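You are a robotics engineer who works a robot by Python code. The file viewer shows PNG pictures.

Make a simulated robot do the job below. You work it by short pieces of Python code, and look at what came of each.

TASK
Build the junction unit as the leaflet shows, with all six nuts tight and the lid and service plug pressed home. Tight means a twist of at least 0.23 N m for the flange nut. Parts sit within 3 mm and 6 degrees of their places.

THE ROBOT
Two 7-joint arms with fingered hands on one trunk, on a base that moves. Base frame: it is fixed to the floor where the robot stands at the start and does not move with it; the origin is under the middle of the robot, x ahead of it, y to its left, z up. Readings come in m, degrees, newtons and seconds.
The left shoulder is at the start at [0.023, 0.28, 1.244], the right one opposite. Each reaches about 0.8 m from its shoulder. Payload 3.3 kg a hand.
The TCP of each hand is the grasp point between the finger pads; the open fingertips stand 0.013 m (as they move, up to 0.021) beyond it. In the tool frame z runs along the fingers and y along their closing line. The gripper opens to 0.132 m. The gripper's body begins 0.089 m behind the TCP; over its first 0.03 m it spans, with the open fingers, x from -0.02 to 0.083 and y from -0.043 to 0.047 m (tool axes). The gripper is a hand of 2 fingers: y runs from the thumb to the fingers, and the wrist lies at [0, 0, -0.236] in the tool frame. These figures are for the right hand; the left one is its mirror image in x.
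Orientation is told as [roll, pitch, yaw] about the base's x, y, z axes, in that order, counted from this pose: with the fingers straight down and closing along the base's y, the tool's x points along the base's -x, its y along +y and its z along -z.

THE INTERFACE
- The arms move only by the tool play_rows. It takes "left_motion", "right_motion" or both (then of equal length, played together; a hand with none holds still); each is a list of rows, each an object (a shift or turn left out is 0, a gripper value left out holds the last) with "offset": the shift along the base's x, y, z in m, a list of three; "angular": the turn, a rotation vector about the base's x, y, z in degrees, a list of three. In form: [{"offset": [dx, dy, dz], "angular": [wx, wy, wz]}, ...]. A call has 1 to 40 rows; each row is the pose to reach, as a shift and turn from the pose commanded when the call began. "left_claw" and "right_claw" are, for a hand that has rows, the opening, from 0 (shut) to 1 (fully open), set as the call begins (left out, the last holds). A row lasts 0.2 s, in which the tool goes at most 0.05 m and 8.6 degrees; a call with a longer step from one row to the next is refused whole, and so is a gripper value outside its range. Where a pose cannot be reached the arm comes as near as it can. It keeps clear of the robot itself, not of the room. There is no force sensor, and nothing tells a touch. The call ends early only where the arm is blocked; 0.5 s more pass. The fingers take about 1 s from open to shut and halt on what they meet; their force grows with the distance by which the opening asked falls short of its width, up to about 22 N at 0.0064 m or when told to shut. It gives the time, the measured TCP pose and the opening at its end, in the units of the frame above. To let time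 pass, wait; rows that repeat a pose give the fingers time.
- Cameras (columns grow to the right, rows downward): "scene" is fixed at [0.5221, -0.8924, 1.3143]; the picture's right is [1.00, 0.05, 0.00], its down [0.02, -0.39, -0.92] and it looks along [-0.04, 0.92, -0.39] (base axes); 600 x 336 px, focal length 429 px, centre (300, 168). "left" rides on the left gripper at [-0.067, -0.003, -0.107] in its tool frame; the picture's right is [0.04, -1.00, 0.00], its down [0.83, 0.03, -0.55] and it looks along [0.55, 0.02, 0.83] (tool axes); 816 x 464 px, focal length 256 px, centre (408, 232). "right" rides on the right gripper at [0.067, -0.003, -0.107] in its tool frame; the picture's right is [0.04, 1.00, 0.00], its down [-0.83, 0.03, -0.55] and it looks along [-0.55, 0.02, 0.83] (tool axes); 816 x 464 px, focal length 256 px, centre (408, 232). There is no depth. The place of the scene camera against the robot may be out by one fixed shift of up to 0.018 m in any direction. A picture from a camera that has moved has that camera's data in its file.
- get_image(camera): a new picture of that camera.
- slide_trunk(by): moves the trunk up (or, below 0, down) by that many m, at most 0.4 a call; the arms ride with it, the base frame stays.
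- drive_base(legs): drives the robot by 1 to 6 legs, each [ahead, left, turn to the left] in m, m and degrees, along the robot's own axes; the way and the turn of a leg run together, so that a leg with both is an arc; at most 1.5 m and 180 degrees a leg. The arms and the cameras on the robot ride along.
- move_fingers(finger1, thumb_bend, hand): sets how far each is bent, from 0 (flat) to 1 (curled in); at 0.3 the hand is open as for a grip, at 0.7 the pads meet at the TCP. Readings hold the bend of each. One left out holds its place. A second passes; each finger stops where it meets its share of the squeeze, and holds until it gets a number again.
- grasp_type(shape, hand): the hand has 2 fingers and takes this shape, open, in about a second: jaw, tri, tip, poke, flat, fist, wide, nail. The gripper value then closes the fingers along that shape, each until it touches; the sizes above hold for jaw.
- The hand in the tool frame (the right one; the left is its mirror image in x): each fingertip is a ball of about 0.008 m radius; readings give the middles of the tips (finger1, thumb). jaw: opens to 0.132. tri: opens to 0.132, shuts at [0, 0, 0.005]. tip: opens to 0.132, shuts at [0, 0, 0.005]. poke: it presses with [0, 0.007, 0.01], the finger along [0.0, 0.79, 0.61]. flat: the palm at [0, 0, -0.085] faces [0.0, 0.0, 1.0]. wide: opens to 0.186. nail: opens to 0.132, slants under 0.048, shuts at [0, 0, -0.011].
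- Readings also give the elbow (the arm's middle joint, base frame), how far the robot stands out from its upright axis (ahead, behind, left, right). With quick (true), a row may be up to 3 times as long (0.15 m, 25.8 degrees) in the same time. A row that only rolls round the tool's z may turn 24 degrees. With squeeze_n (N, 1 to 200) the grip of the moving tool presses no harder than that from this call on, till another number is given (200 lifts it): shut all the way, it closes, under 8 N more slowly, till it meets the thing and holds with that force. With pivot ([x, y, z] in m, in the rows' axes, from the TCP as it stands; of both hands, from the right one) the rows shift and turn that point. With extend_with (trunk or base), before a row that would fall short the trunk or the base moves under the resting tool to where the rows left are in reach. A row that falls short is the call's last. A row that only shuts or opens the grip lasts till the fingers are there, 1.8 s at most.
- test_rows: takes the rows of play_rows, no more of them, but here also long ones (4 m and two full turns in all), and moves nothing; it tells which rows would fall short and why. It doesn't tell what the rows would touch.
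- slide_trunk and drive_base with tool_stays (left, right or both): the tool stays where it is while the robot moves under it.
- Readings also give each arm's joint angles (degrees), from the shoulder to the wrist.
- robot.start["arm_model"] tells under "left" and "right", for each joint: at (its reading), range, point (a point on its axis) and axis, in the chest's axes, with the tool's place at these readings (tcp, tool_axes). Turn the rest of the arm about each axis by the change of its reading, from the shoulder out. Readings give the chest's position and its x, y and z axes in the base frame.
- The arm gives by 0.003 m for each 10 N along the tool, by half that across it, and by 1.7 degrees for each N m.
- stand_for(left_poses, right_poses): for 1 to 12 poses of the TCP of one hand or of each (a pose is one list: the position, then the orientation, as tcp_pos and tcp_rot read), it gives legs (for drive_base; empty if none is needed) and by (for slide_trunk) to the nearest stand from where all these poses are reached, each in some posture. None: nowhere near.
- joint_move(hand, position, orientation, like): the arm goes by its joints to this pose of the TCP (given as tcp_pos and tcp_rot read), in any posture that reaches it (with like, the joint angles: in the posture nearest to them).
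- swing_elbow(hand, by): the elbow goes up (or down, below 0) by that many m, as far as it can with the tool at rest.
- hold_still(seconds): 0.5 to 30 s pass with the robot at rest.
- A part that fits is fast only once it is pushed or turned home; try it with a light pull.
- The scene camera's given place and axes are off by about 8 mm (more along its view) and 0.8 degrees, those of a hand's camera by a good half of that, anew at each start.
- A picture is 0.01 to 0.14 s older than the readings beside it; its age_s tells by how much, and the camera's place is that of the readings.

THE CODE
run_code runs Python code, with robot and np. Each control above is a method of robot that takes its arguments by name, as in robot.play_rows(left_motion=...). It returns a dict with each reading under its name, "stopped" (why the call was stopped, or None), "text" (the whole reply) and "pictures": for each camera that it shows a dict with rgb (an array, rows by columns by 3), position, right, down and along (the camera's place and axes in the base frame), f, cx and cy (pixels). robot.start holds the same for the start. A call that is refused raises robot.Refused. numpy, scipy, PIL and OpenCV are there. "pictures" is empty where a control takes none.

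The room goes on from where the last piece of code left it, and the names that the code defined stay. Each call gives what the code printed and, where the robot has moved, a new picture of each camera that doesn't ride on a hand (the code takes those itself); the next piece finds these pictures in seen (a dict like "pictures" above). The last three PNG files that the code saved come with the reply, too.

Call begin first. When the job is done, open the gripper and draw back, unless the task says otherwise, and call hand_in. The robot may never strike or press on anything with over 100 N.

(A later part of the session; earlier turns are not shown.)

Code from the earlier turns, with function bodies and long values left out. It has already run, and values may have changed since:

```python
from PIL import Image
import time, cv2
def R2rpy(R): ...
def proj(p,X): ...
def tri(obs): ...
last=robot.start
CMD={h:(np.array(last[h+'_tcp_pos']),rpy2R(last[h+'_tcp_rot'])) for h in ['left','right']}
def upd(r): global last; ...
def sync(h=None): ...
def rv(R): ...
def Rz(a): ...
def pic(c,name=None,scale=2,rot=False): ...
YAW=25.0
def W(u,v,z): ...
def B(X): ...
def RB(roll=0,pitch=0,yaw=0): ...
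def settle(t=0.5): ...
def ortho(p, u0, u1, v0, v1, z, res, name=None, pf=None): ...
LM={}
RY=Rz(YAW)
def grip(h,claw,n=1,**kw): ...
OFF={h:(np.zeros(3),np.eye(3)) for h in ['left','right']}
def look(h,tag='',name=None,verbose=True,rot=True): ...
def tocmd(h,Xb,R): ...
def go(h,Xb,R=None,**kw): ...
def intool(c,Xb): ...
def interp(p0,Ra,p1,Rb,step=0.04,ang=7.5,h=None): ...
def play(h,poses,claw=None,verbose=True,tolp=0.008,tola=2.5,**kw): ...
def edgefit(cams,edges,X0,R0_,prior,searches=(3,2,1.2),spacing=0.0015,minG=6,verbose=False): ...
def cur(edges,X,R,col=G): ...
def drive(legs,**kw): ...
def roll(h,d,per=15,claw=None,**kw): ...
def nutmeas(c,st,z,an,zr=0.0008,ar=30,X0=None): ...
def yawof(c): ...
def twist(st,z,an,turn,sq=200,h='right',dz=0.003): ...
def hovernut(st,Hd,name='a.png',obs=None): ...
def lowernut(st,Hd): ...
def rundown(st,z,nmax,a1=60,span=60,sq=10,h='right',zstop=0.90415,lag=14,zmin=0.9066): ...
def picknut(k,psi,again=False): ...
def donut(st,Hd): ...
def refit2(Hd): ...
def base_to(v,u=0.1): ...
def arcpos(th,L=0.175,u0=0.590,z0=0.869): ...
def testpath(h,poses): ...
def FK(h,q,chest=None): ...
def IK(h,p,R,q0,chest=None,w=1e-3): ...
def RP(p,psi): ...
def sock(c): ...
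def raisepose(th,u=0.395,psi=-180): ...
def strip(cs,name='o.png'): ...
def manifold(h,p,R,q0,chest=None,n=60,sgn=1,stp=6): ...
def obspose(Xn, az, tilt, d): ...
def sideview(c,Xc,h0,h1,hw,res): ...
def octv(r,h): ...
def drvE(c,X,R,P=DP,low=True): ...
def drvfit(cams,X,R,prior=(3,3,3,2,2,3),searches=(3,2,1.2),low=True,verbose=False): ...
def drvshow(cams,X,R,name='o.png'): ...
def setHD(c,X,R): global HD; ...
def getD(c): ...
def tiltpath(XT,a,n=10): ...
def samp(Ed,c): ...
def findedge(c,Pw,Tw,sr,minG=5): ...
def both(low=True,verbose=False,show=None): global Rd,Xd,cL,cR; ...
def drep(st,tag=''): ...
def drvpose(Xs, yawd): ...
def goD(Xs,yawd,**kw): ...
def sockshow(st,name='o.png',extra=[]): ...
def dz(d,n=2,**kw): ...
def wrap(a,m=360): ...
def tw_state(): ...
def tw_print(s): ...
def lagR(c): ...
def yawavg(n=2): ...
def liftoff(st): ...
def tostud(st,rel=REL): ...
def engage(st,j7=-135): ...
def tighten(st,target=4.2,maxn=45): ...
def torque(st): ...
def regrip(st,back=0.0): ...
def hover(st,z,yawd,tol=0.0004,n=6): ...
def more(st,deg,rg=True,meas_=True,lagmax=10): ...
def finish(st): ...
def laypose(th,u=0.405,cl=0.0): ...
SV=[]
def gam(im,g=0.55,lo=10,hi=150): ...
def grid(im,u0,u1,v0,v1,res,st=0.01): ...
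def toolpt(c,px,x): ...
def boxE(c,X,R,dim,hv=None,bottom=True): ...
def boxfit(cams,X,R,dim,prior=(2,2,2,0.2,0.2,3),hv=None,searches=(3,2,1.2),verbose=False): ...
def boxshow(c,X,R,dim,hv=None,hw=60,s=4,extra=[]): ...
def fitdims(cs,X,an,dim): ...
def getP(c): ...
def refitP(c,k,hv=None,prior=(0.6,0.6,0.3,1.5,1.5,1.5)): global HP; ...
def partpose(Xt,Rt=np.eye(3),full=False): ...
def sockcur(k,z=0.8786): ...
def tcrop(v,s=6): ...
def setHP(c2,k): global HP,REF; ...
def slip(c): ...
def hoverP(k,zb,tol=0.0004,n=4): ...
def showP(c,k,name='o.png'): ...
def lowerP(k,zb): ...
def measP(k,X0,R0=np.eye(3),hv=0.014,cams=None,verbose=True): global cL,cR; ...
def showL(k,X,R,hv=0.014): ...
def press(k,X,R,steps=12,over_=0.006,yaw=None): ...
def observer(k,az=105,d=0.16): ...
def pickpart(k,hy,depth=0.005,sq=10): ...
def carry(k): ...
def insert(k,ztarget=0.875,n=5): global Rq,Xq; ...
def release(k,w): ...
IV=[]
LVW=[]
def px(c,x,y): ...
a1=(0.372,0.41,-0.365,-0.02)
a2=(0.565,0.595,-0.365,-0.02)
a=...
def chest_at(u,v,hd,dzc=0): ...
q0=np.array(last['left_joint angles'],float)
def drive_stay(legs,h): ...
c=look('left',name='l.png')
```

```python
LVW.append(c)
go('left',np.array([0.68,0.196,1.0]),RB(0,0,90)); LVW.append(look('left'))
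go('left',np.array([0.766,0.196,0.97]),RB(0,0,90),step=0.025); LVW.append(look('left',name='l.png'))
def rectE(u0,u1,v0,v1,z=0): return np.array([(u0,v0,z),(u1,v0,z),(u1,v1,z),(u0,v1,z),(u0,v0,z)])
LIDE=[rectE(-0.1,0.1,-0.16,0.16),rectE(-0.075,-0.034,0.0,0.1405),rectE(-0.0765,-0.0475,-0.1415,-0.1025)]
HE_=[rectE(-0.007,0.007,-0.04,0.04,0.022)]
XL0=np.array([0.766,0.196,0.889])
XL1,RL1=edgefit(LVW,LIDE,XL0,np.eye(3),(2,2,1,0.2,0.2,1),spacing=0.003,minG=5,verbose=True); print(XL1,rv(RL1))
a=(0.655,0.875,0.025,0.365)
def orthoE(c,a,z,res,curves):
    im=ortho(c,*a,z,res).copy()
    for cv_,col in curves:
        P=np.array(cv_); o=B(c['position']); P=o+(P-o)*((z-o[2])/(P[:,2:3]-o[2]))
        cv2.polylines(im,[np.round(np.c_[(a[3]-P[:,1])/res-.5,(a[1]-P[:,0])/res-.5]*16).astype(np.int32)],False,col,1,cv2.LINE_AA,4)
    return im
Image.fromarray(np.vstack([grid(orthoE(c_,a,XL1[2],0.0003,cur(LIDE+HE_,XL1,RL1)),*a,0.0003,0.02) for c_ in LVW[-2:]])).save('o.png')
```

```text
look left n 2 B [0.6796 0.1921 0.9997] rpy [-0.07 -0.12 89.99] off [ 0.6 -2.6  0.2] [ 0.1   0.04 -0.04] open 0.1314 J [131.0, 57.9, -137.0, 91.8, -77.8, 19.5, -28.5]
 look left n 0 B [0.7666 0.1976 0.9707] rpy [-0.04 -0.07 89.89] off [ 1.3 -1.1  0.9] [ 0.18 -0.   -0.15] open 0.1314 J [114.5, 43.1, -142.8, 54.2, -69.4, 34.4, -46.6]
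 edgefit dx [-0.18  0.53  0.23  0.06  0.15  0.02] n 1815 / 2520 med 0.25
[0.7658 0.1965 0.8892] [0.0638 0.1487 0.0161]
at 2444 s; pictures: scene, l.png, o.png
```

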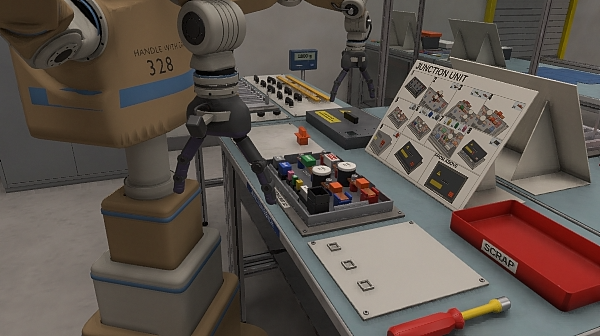

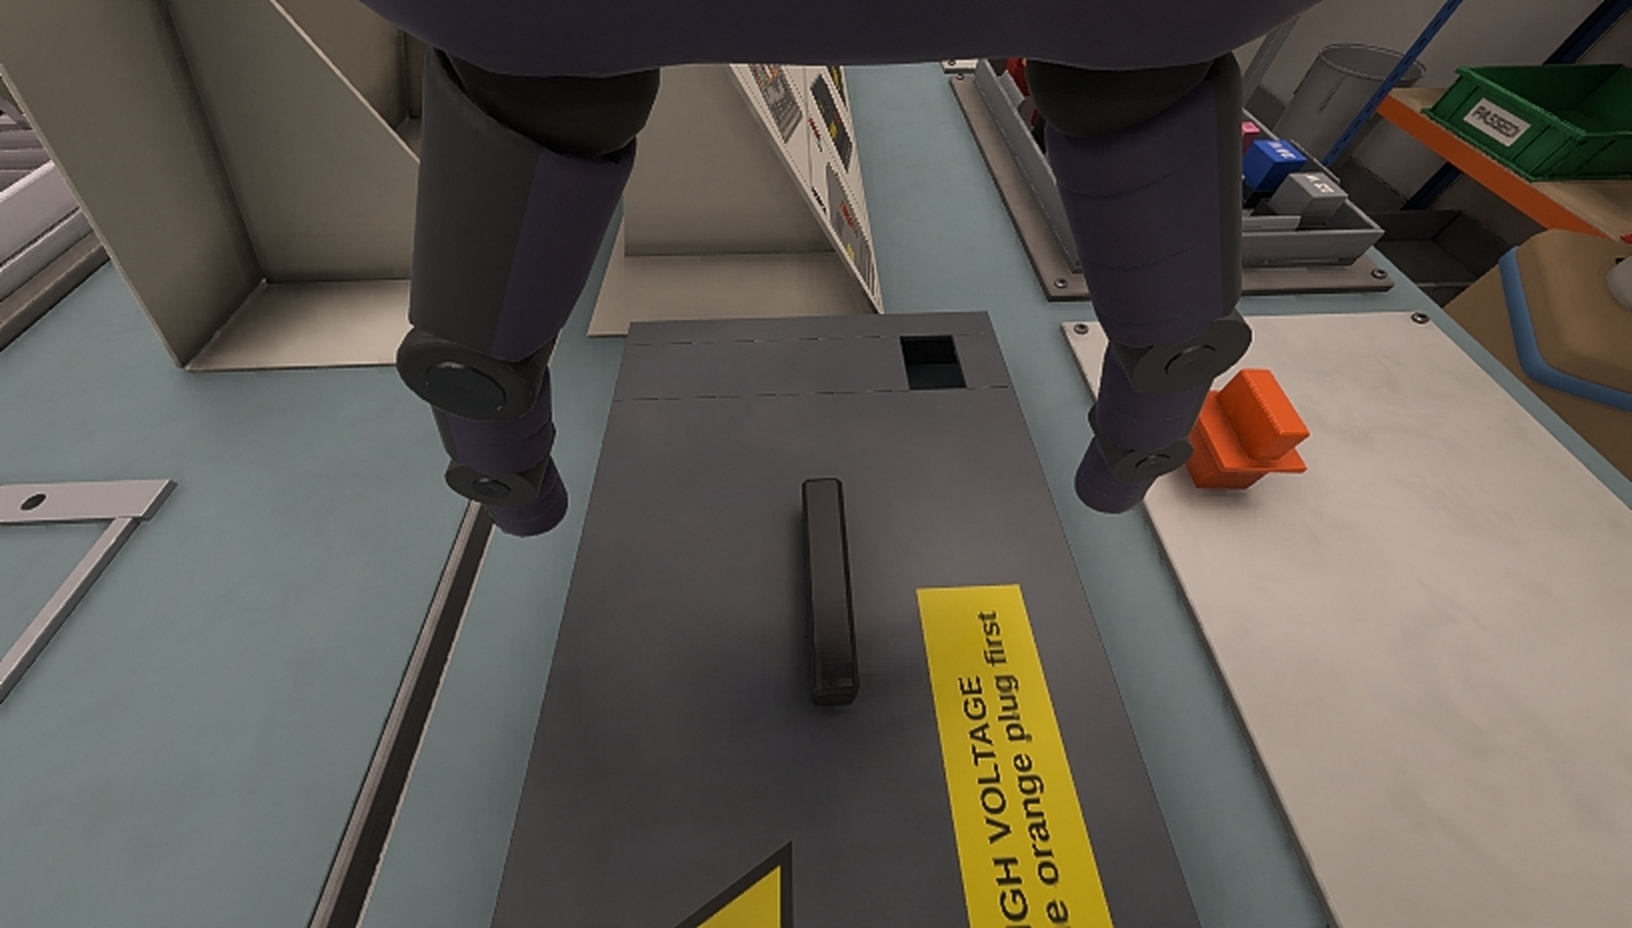

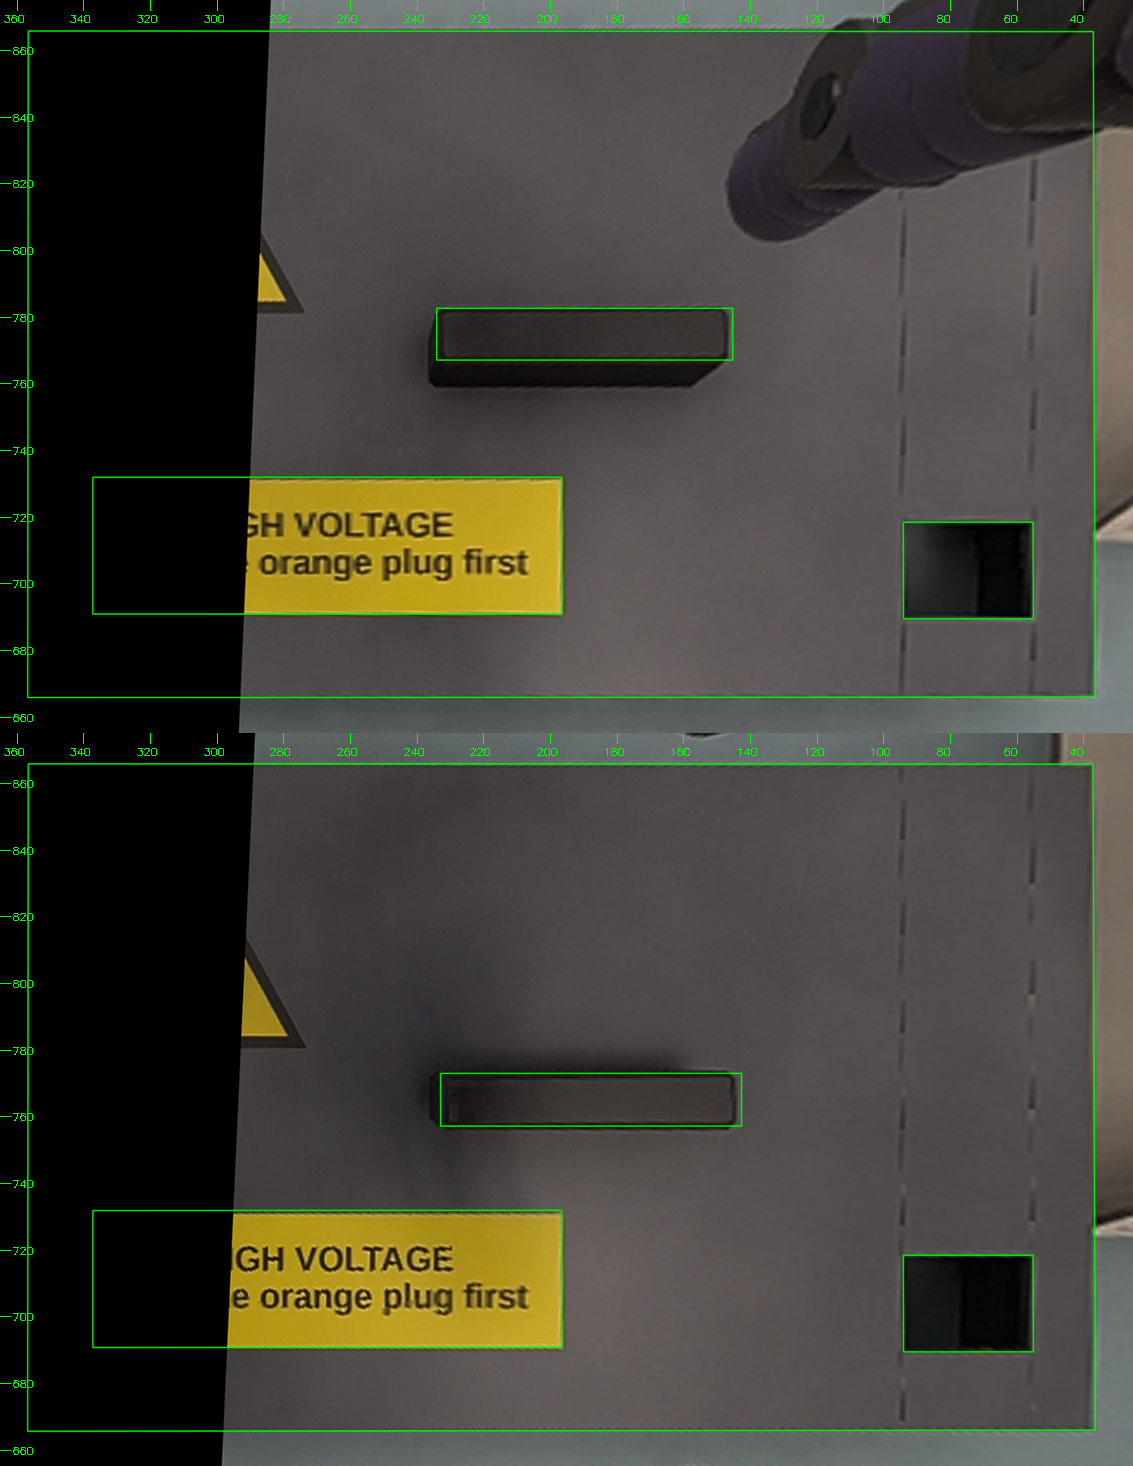

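```python
def lidfit(cams,X,R,prior=(2,2,2,1,1,1),searches=(4,2,1.2),extra=[],verbose=False):
    return edgefit(cams,LIDE+extra,X,R,prior,searches=searches,spacing=0.002,minG=4,verbose=verbose)
def lidshow(c,X,R,name='o.png',extra=[]):
    im=cv2.resize(c['rgb'],None,fx=2,fy=2,interpolation=cv2.INTER_CUBIC)
    for cv_,col in cur(LIDE,X,R)+extra:
        P=np.array(cv_); P=np.vstack([np.linspace(a,b,20) for a,b in zip(P[:-1],P[1:])]); uv=proj(c,P@RY.T)*2-0.5
        ok=(np.abs(uv)<5000).all(1)&(((P@RY.T-c['position'])@c['along'])>0.02)
        for a,b,o1,o2 in zip(uv[:-1],uv[1:],ok[:-1],ok[1:]):
            if o1 and o2: cv2.line(im,tuple(np.round(a*16).astype(int)),tuple(np.round(b*16).astype(int)),col,1,cv2.LINE_AA,4)
    Image.fromarray(im[::-1,::-1]).save(name)
go('left',XL1+[0,0.001,0.045],RB(0,0,90),claw=0.03/0.132,step=0.015); c=look('left')
for i in range(3):
    X_,R_=lidfit([c],XL1,np.eye(3),(2,2,1,0.2,0.2,0.5)); e=X_+[0,0.001,0.0175]-B(c['true'][0]); print('lid',X_,np.round(rv(R_),2),'to go',np.round(e*1000,1))
    if np.linalg.norm(e)<0.0009: break
    go('left',B(c['true'][0])+e*(1 if i==0 else 0.7),RB(0,0,90),step=0.006); c=look('left')
grip('left',0.0,squeeze_n=200); c1=look('left'); X1,R1=lidfit([c1],X_,R_); print(X1,rv(R1))
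p,R=CMD['left']; play('left',[(p+[0,0,0.002*i],R) for i in range(1,6)]); c2=look('left'); X2,R2=lidfit([c2],X1+[0,0,0.008],R1,prior=(2,2,3,3,2,1),searches=(6,3,2,1.2),verbose=True); print(X2,rv(R2),intool(c1,X1),intool(c2,X2))
lidshow(c2,X2,R2); pic('scene','s.png',2);
```

```text
look left n 0 B [0.7654 0.1982 0.9353] rpy [ 0.01 -0.13 89.93] off [ 0.9 -0.4  2. ] [ 0.31  0.   -0.22] open 0.0469 J [107.8, 45.0, -136.4, 53.3, -68.3, 29.5, -46.9]
lid [0.7654 0.1961 0.8893] [ 0.12 -0.19  0.05] to go [  0.   -1.1 -28.4]
 look left n 0 B [0.7641 0.1974 0.9057] rpy [ 0.1   0.43 90.39] off [-0.4 -0.1  0.9] [-0.12  0.1   0.17] open 0.0312 J [101.7, 45.7, -131.1, 51.1, -67.1, 26.7, -47.6]
lid [0.7651 0.1962 0.8896] [ 0.02 -0.34  0.08] to go [ 1.  -0.2  1.4]
 look left n 0 B [0.7651 0.1979 0.9063] rpy [-0.02 -0.06 89.84] off [-0.1  0.6  0.5] [-0.06  0.08  0.01] open 0.0312 J [101.8, 45.2, -131.6, 50.7, -67.3, 26.8, -48.1]
lid [0.765  0.1964 0.8889] [ 0.06 -0.36  0.02] to go [-0.2 -0.5  0.1]
 look left n 0 B [0.7657 0.1974 0.9065] rpy [ 0.   -0.05 89.82] off [0.5 0.1 0.7] [-0.07  0.1  -0.01] open 0.0137 J [101.8, 45.3, -131.5, 50.7, -67.3, 26.7, -48.0]
[0.7649 0.1959 0.8896] [ 0.0383 -0.3753  0.0232]
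left t 2452.4 B [0.7641 0.1978 0.9166] rpy [ 0.   0.1 89.7] err [-1.1  0.4  0.8] [-0.2  0.1 -0.1] open 0.0137 J [103.7, 45.7, -131.5, 51.9, -68.9, 26.5, -48.3]
 look left n 0 B [0.7644 0.1978 0.9165] rpy [ 0.05 -0.06 89.83] off [-0.8  0.4  0.7] [-0.05  0.15  0.  ] open 0.0137 J [103.7, 45.7, -131.5, 51.8, -68.9, 26.5, -48.3]
 edgefit dx [-1.36  0.42  1.87  0.01  0.04 -0.02] n 397 / 766 med 0.16
[0.7636 0.1963 0.8995] [ 0.0438 -0.3376  0.0068] [0.0015 0.0008 0.0168] [0.0015 0.0008 0.017 ]
at 2453 s; pictures: scene, o.png, s.png
```

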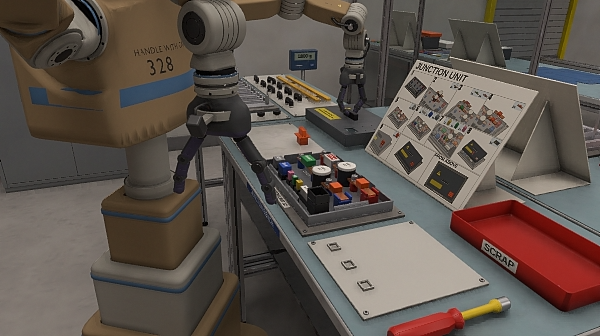

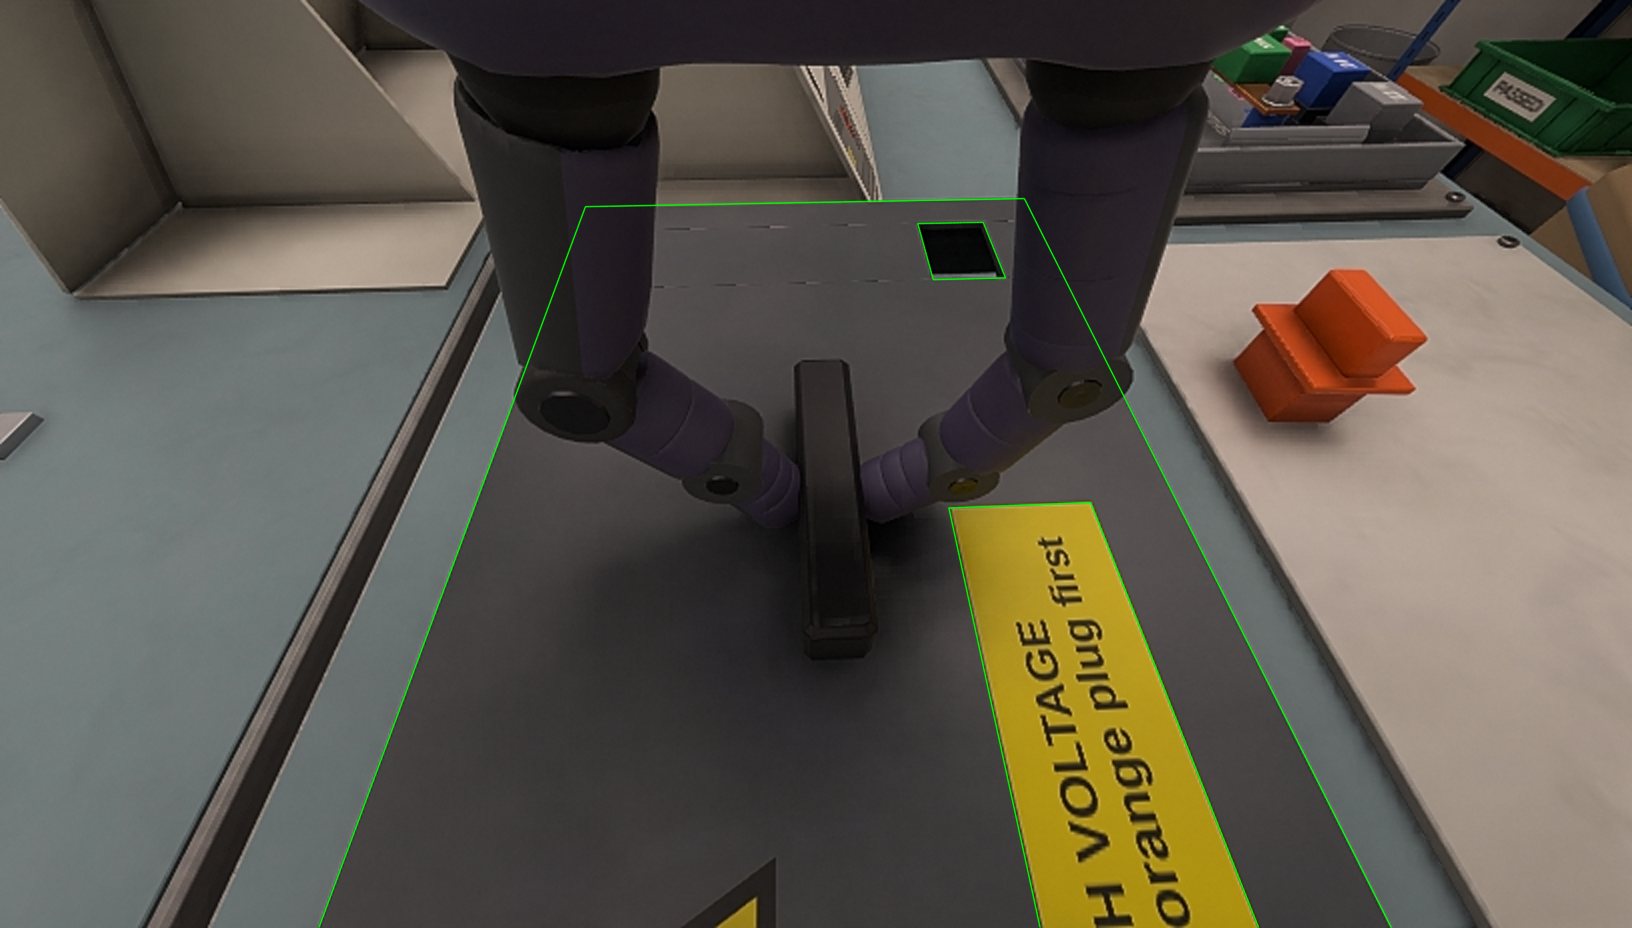

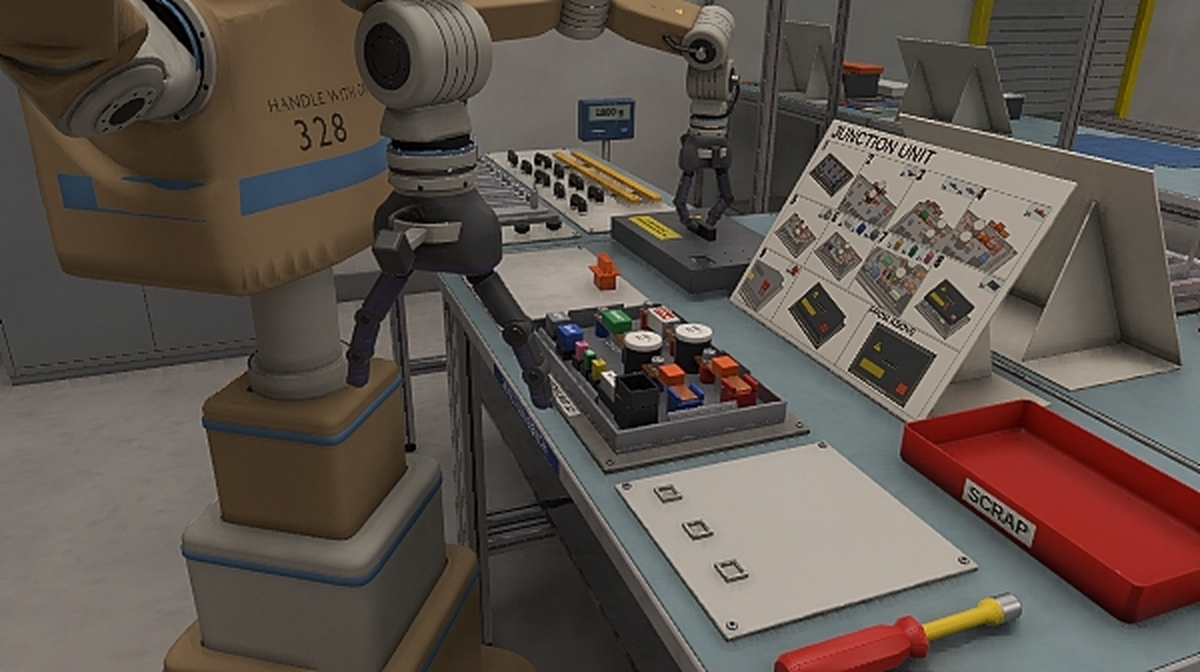

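```python
def setHL(c,X,R):
    global HL
    t,Rt=c['true']; HL=(Rt.T@(W(*X)-t),Rt.T@RY@R)
def getL(c):
    t,Rt=c['true']; return B(t+Rt@HL[0]),RY.T@Rt@HL[1]
def refL(c,searches=(4,2,1.2)):
    X,R=lidfit([c],*getL(c),prior=(1,1,1,2,1,1),searches=searches); setHL(c,X,R); print('  lid',X,np.round(rv(R),2),'in tool',np.round(HL[0]*1000,1),np.round(rv(HL[1]@HL0[1].T),2),'n',c['n']); return X,R
setHL(c2,X2,R2); HL0=HL
go('left',B(c2['true'][0])+[0,0,0.01],step=0.003)
r=upd(robot.slide_trunk(by=0.07)); print(r['stopped'],B(r['left_tcp_pos'])); settle(); sync()
for h_ in OFF: OFF[h_]=(np.zeros(3),np.eye(3))
c=look('left'); refL(c); assert c['true'][0][2]>0.99
go('left',np.array([0.64,0.19,0.998]),RB(0,0,90),step=0.012); c=look('left'); refL(c)
drive_stay([[0,0,34]],'left'); c=look('left'); X_,R_=refL(c); lidshow(c,X_,R_); pic('scene','s.png',2);
```

```text
None [0.7649 0.1977 0.9964]
 look left n 0 B [0.7666 0.1967 0.997 ] rpy [ 0.07  0.09 89.91] off [ 1.2 -1.1  0.1] [-0.09  0.07  0.11] open 0.0137 J [97.1, 44.9, -114.6, 41.3, -80.1, 17.9, -59.2]
  lid [0.7655 0.195  0.98  ] [-0.11 -0.61  0.16] in tool [ 1.6  1.1 17. ] [ 0.3  -0.   -0.08] n 0
 look left n 1 B [0.6381 0.1905 0.9974] rpy [ 0.03 -0.07 89.87] off [-0.7 -0.6 -0.4] [-0.02  0.1  -0.02] open 0.0131 J [110.6, 67.1, -118.9, 103.3, -78.3, 5.1, -21.4]
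  lid [0.6369 0.189  0.9801] [ 0.05 -1.15  0.05] in tool [ 1.6  1.2 17.3] [ 0.8  0.  -0. ] n 1
drive None base [0.0987 0.0024] -5.0 [98.0, 1.5, -128.1, 37.0, -71.4, 34.2, -47.6]
 look left n 1 B [0.643  0.1772 0.9969] rpy [-0.02 -0.12 88.88] off [ 0.5 -0.2 -0.6] [-0.08  0.08  0.08] open 0.0129 J [98.0, 1.6, -128.1, 37.0, -71.4, 34.2, -47.6]
  lid [0.6416 0.1756 0.9794] [-0.02 -1.82 -1.  ] in tool [ 1.6  1.3 17.5] [1.41 0.1  0.06] n 1
at 2465 s; pictures: scene, o.png, s.png
```

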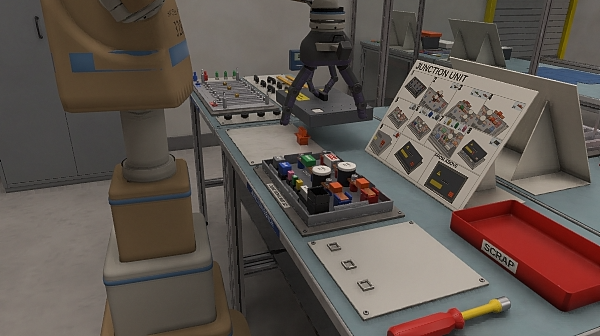

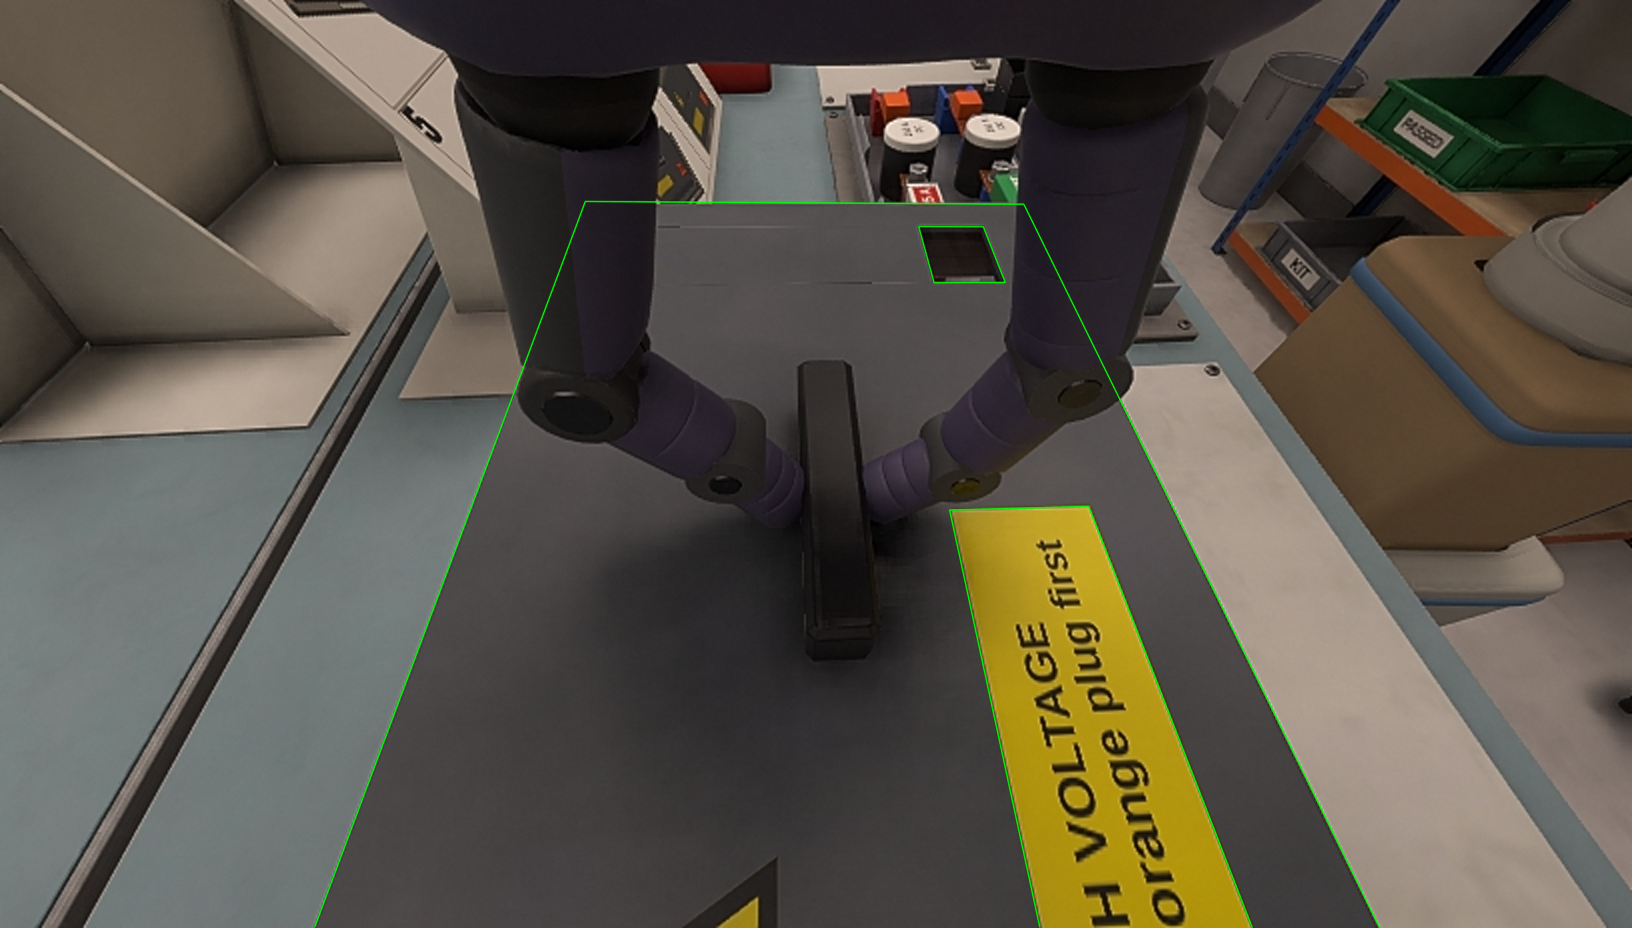

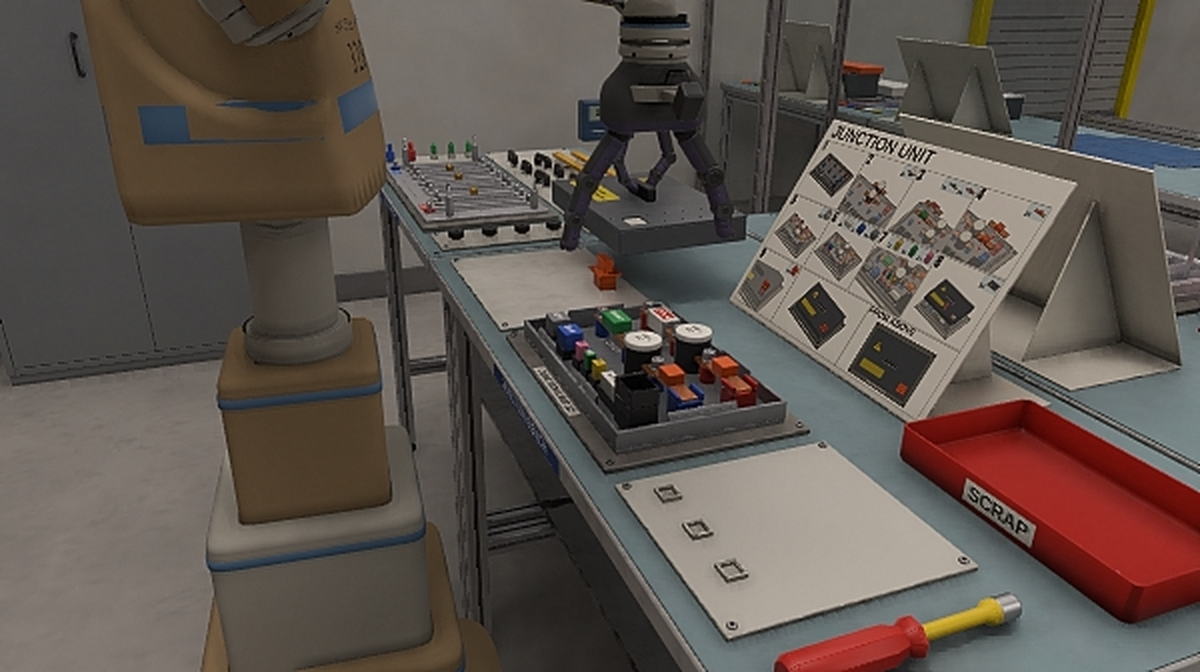

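```python
print({k:v for k,v in last.items() if k not in ('pictures','text')})
pic('scene','s.png',2); pic('left','l.png',1.5,rot=True); pic('right','r.png',1.5,rot=True)
print(len(LIDE)); print(LM if len(str(LM))<3000 else len(LM))
```

```text
{'stopped': None, 't': 2465.4, 'left_tcp_pos': [0.5073, 0.4322, 0.9975], 'left_tcp_rot': [-0.1, -0.2, 113.8], 'left_opening': 0.0129, 'left_shape': 'jaw', 'left_bend': [0.67, 0.67], 'left_fingertips': [[0.0001, 0.0145, 0.0045], [-0.0006, -0.0121, 0.004]], 'left_joint angles': [98.0, 1.6, -128.1, 37.0, -71.4, 34.2, -47.6], 'left_elbow': [0.2928, 0.3962, 1.3281], 'right_tcp_pos': [0.5209, -0.1522, 1.0918], 'right_tcp_rot': [-0.4, -0.1, 109.4], 'right_opening': 0.1319, 'right_shape': 'jaw', 'right_bend': [0.3, 0.3], 'right_fingertips': [[-0.0003, 0.0731, 0.0042], [-0.0001, -0.0747, 0.0055]], 'right_joint angles': [121.5, 50.6, -110.0, 120.4, -84.0, 18.4, -21.9], 'right_elbow': [0.4446, -0.3476, 1.4075], 'trunk travel left (down, up)': [-0.591, 0.17], 'robot x, y, heading': [0.0884, 0.0439, 20.0], 'stands out': [0.585, 0.287, 0.344, 0.557], 'chest position': [0.0978, 0.0403, 1.3092], 'chest axes': [[0.939, 0.3437, -0.0103], [-0.3438, 0.9391, 0.0009], [0.0099, 0.0027, 0.9999]]}
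3
40
at 2465 s; pictures: s.png, l.png, r.png
```

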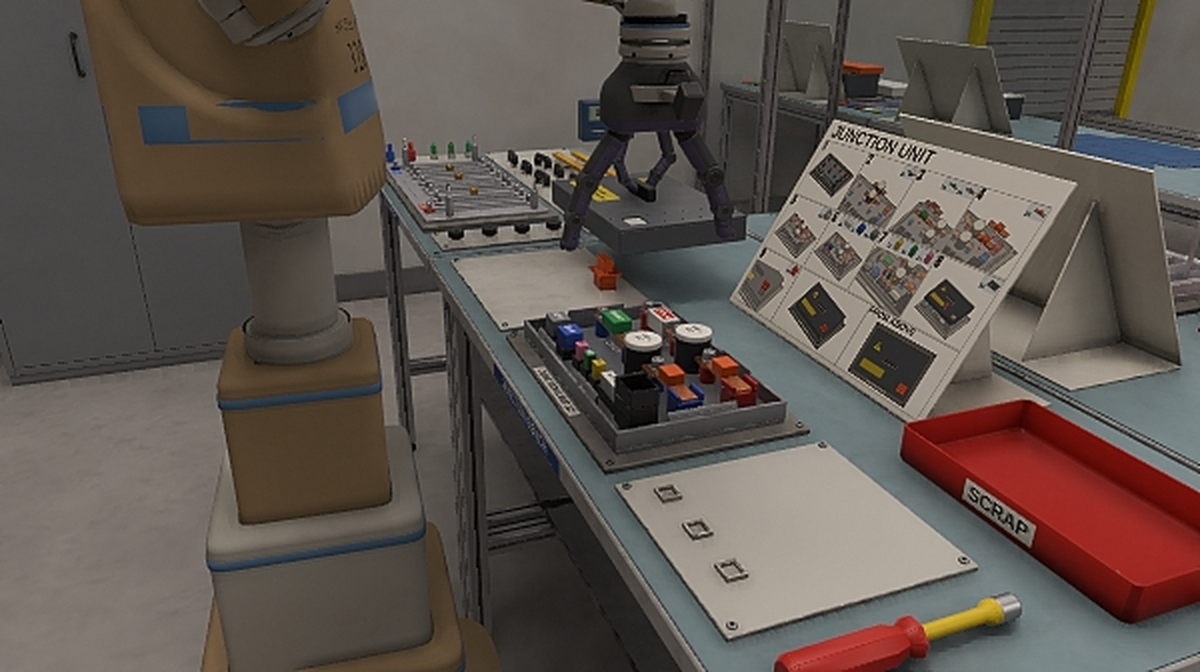

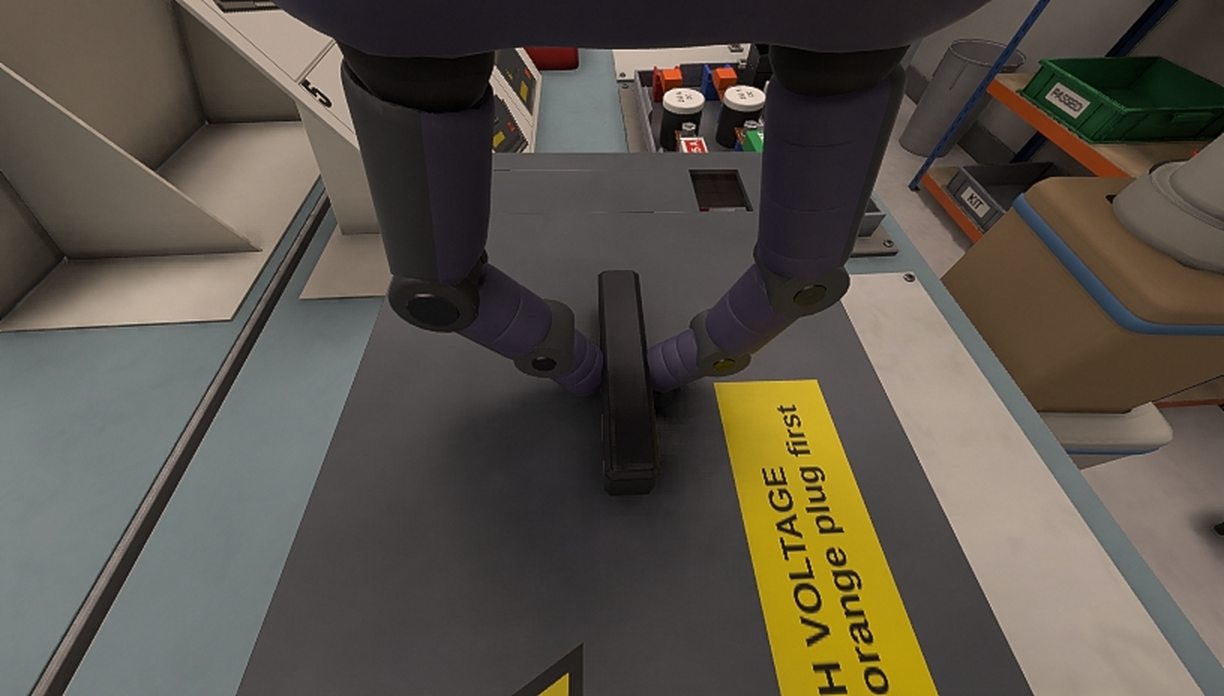

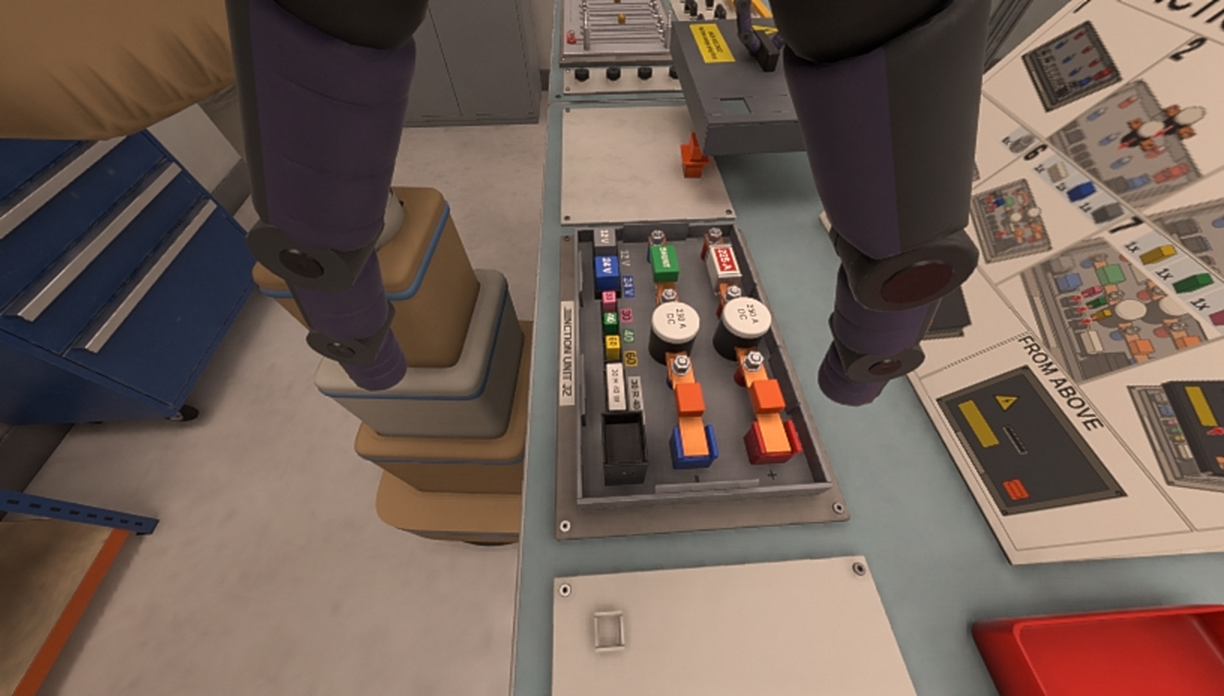

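```python
c=look('left'); X,R=refL(c)
t,Rt=c['true']
Rn=RY@np.eye(3)@HL[1].T
print(np.round(R2rpy(RY.T@Rn),2))
pp=tocmd('left',np.array([0.51,0.177,1.005]),Rn)
testpath('left',interp(*CMD['left'],*pp,0.02,3,'left'))
```

```text
look left n 1 B [0.643  0.1771 0.9969] rpy [-0.02 -0.13 88.88] off [ 0.5 -0.2 -0.6] [-0.07  0.08  0.08] open 0.0129 J [98.0, 1.6, -128.1, 37.0, -71.4, 34.2, -47.6]
  lid [0.6416 0.1756 0.9794] [ 0.02 -1.82 -0.97] in tool [ 1.6  1.3 17.5] [1.41 0.07 0.03] n 1
[ 1.8  -0.09 89.85]
every row is in reach
left fingertips at the last pose, as now bent (base frame): [[0.373, 0.372, 1.001], [0.396, 0.383, 1.001]]
at 2466 s; pictures: scene
```

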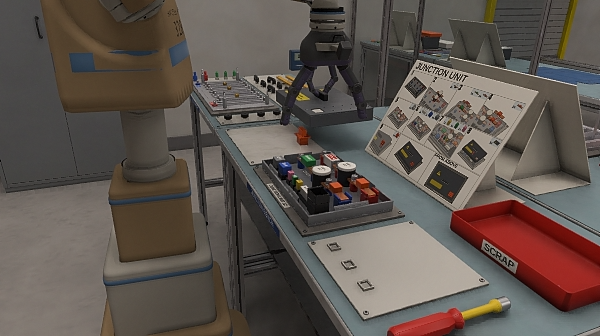

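```python
go('left',np.array([0.51,0.177,1.005]),Rn,step=0.02,ang=3)
c=look('left',name='l.png'); X,R=refL(c)
cr=look('right')
print(last['right_elbow'])
```

```text
look left n 3 B [0.5089 0.1786 1.0065] rpy [ 1.43 -0.07 89.94] off [-0.6  1.4  0.9] [-0.1  -0.29  0.17] open 0.0126 J [106.2, 24.7, -114.3, 99.5, -70.7, 12.5, -11.5]
  lid [0.5068 0.1769 0.9887] [-0.24 -1.12  0.11] in tool [ 1.7  1.6 17.8] [2.16 0.29 0.01] n 3
 look right n 9 B [ 0.4073 -0.3579  1.0919] rpy [-0.35 -0.04 84.37] off [-0.5  0.1  0.1] [-0.06  0.06 -0.03] open 0.1319 J [121.3, 50.5, -110.0, 120.2, -83.9, 18.3, -22.0]
[0.4487, -0.3497, 1.4079]
at 2469 s; pictures: scene, l.png
```

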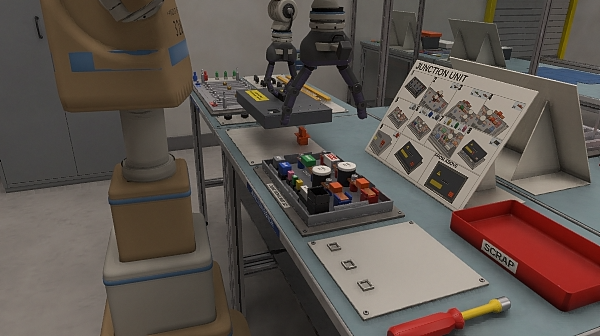

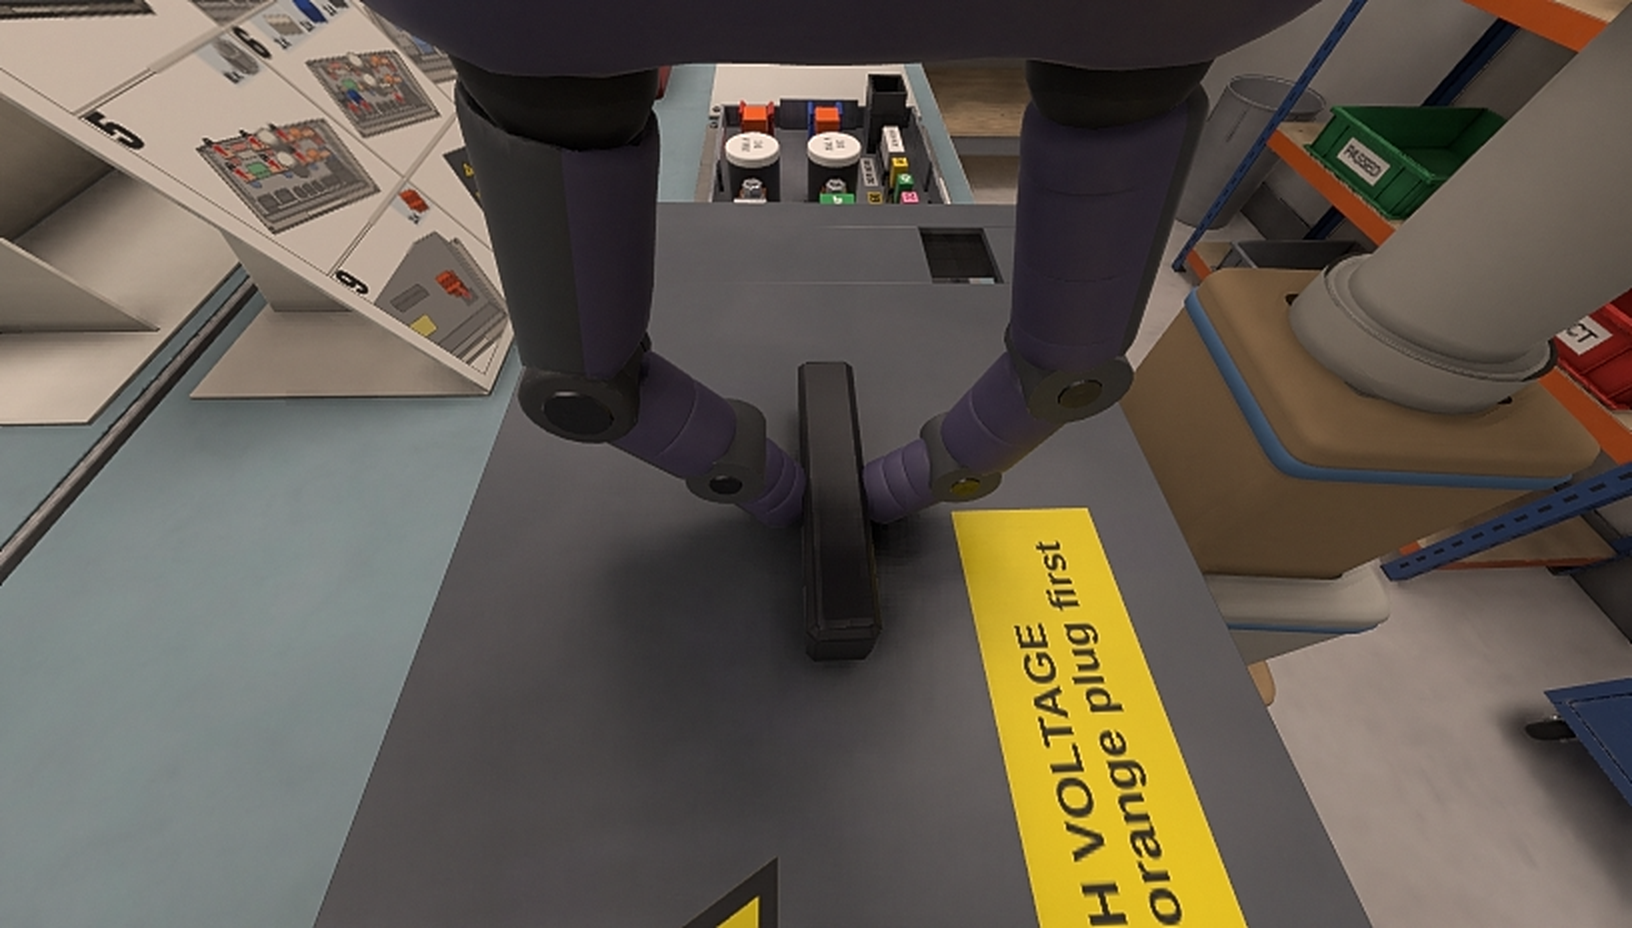

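```python
drive([[0.0,-0.335,5.0]])
c=look('left',name='l.png'); X,R=refL(c)
cr=look('right',name='r.png')
Rn=RY@np.eye(3)@HL[1].T
Xl=np.array([0.4825,-0.194,0.985])
def tcp_for(Xl,Rl=np.eye(3)):
    Rn=RY@Rl@HL[1].T
    return Xl-B(Rn@HL[0]),Rn
T,Rn=tcp_for(Xl); print(T,np.round(R2rpy(RY.T@Rn),2))
testpath('left',interp(*CMD['left'],*tocmd('left',T,Rn),0.02,3,'left')+interp(*tocmd('left',T,Rn),*tocmd('left',T-[0,0,0.075],Rn),0.02,3,'left'))
testpath('right',interp(*CMD['right'],*tocmd('right',np.array([0.45,-0.49,1.02]),RB(0,0,90)),0.04,7,'right'))
```

```text
drive None base [ 0.0847 -0.3376] 25.1
 look left n 4 B [ 0.4773 -0.1227  1.0066] rpy [ 1.44 -0.06 94.99] off [0.2 1.6 0.5] [-0.04  0.03 -0.01] open 0.0127 J [106.2, 24.7, -114.3, 99.5, -70.7, 12.5, -11.5]
  lid [ 0.4755 -0.1245  0.9887] [-0.22 -1.17  5.12] in tool [ 1.7  1.4 17.9] [2.21 0.31 0.05] n 4
 look right n 4 B [ 0.4232 -0.666   1.0919] rpy [-0.33 -0.04 89.39] off [0.9 1.7 0.6] [-0.06  0.17 -0.01] open 0.1319 J [121.3, 50.5, -110.0, 120.2, -83.9, 18.3, -22.0]
[ 0.4848 -0.1924  1.0028] [ 2.59 -0.33 89.87]
every row is in reach
left fingertips at the last pose, as now bent (base frame): [[0.508, 0.026, 0.923], [0.531, 0.037, 0.923]]
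every row is in reach
right fingertips at the last pose, as now bent (base frame): [[0.548, -0.285, 1.015], [0.683, -0.222, 1.015]]
at 2473 s; pictures: scene, l.png, r.png
```

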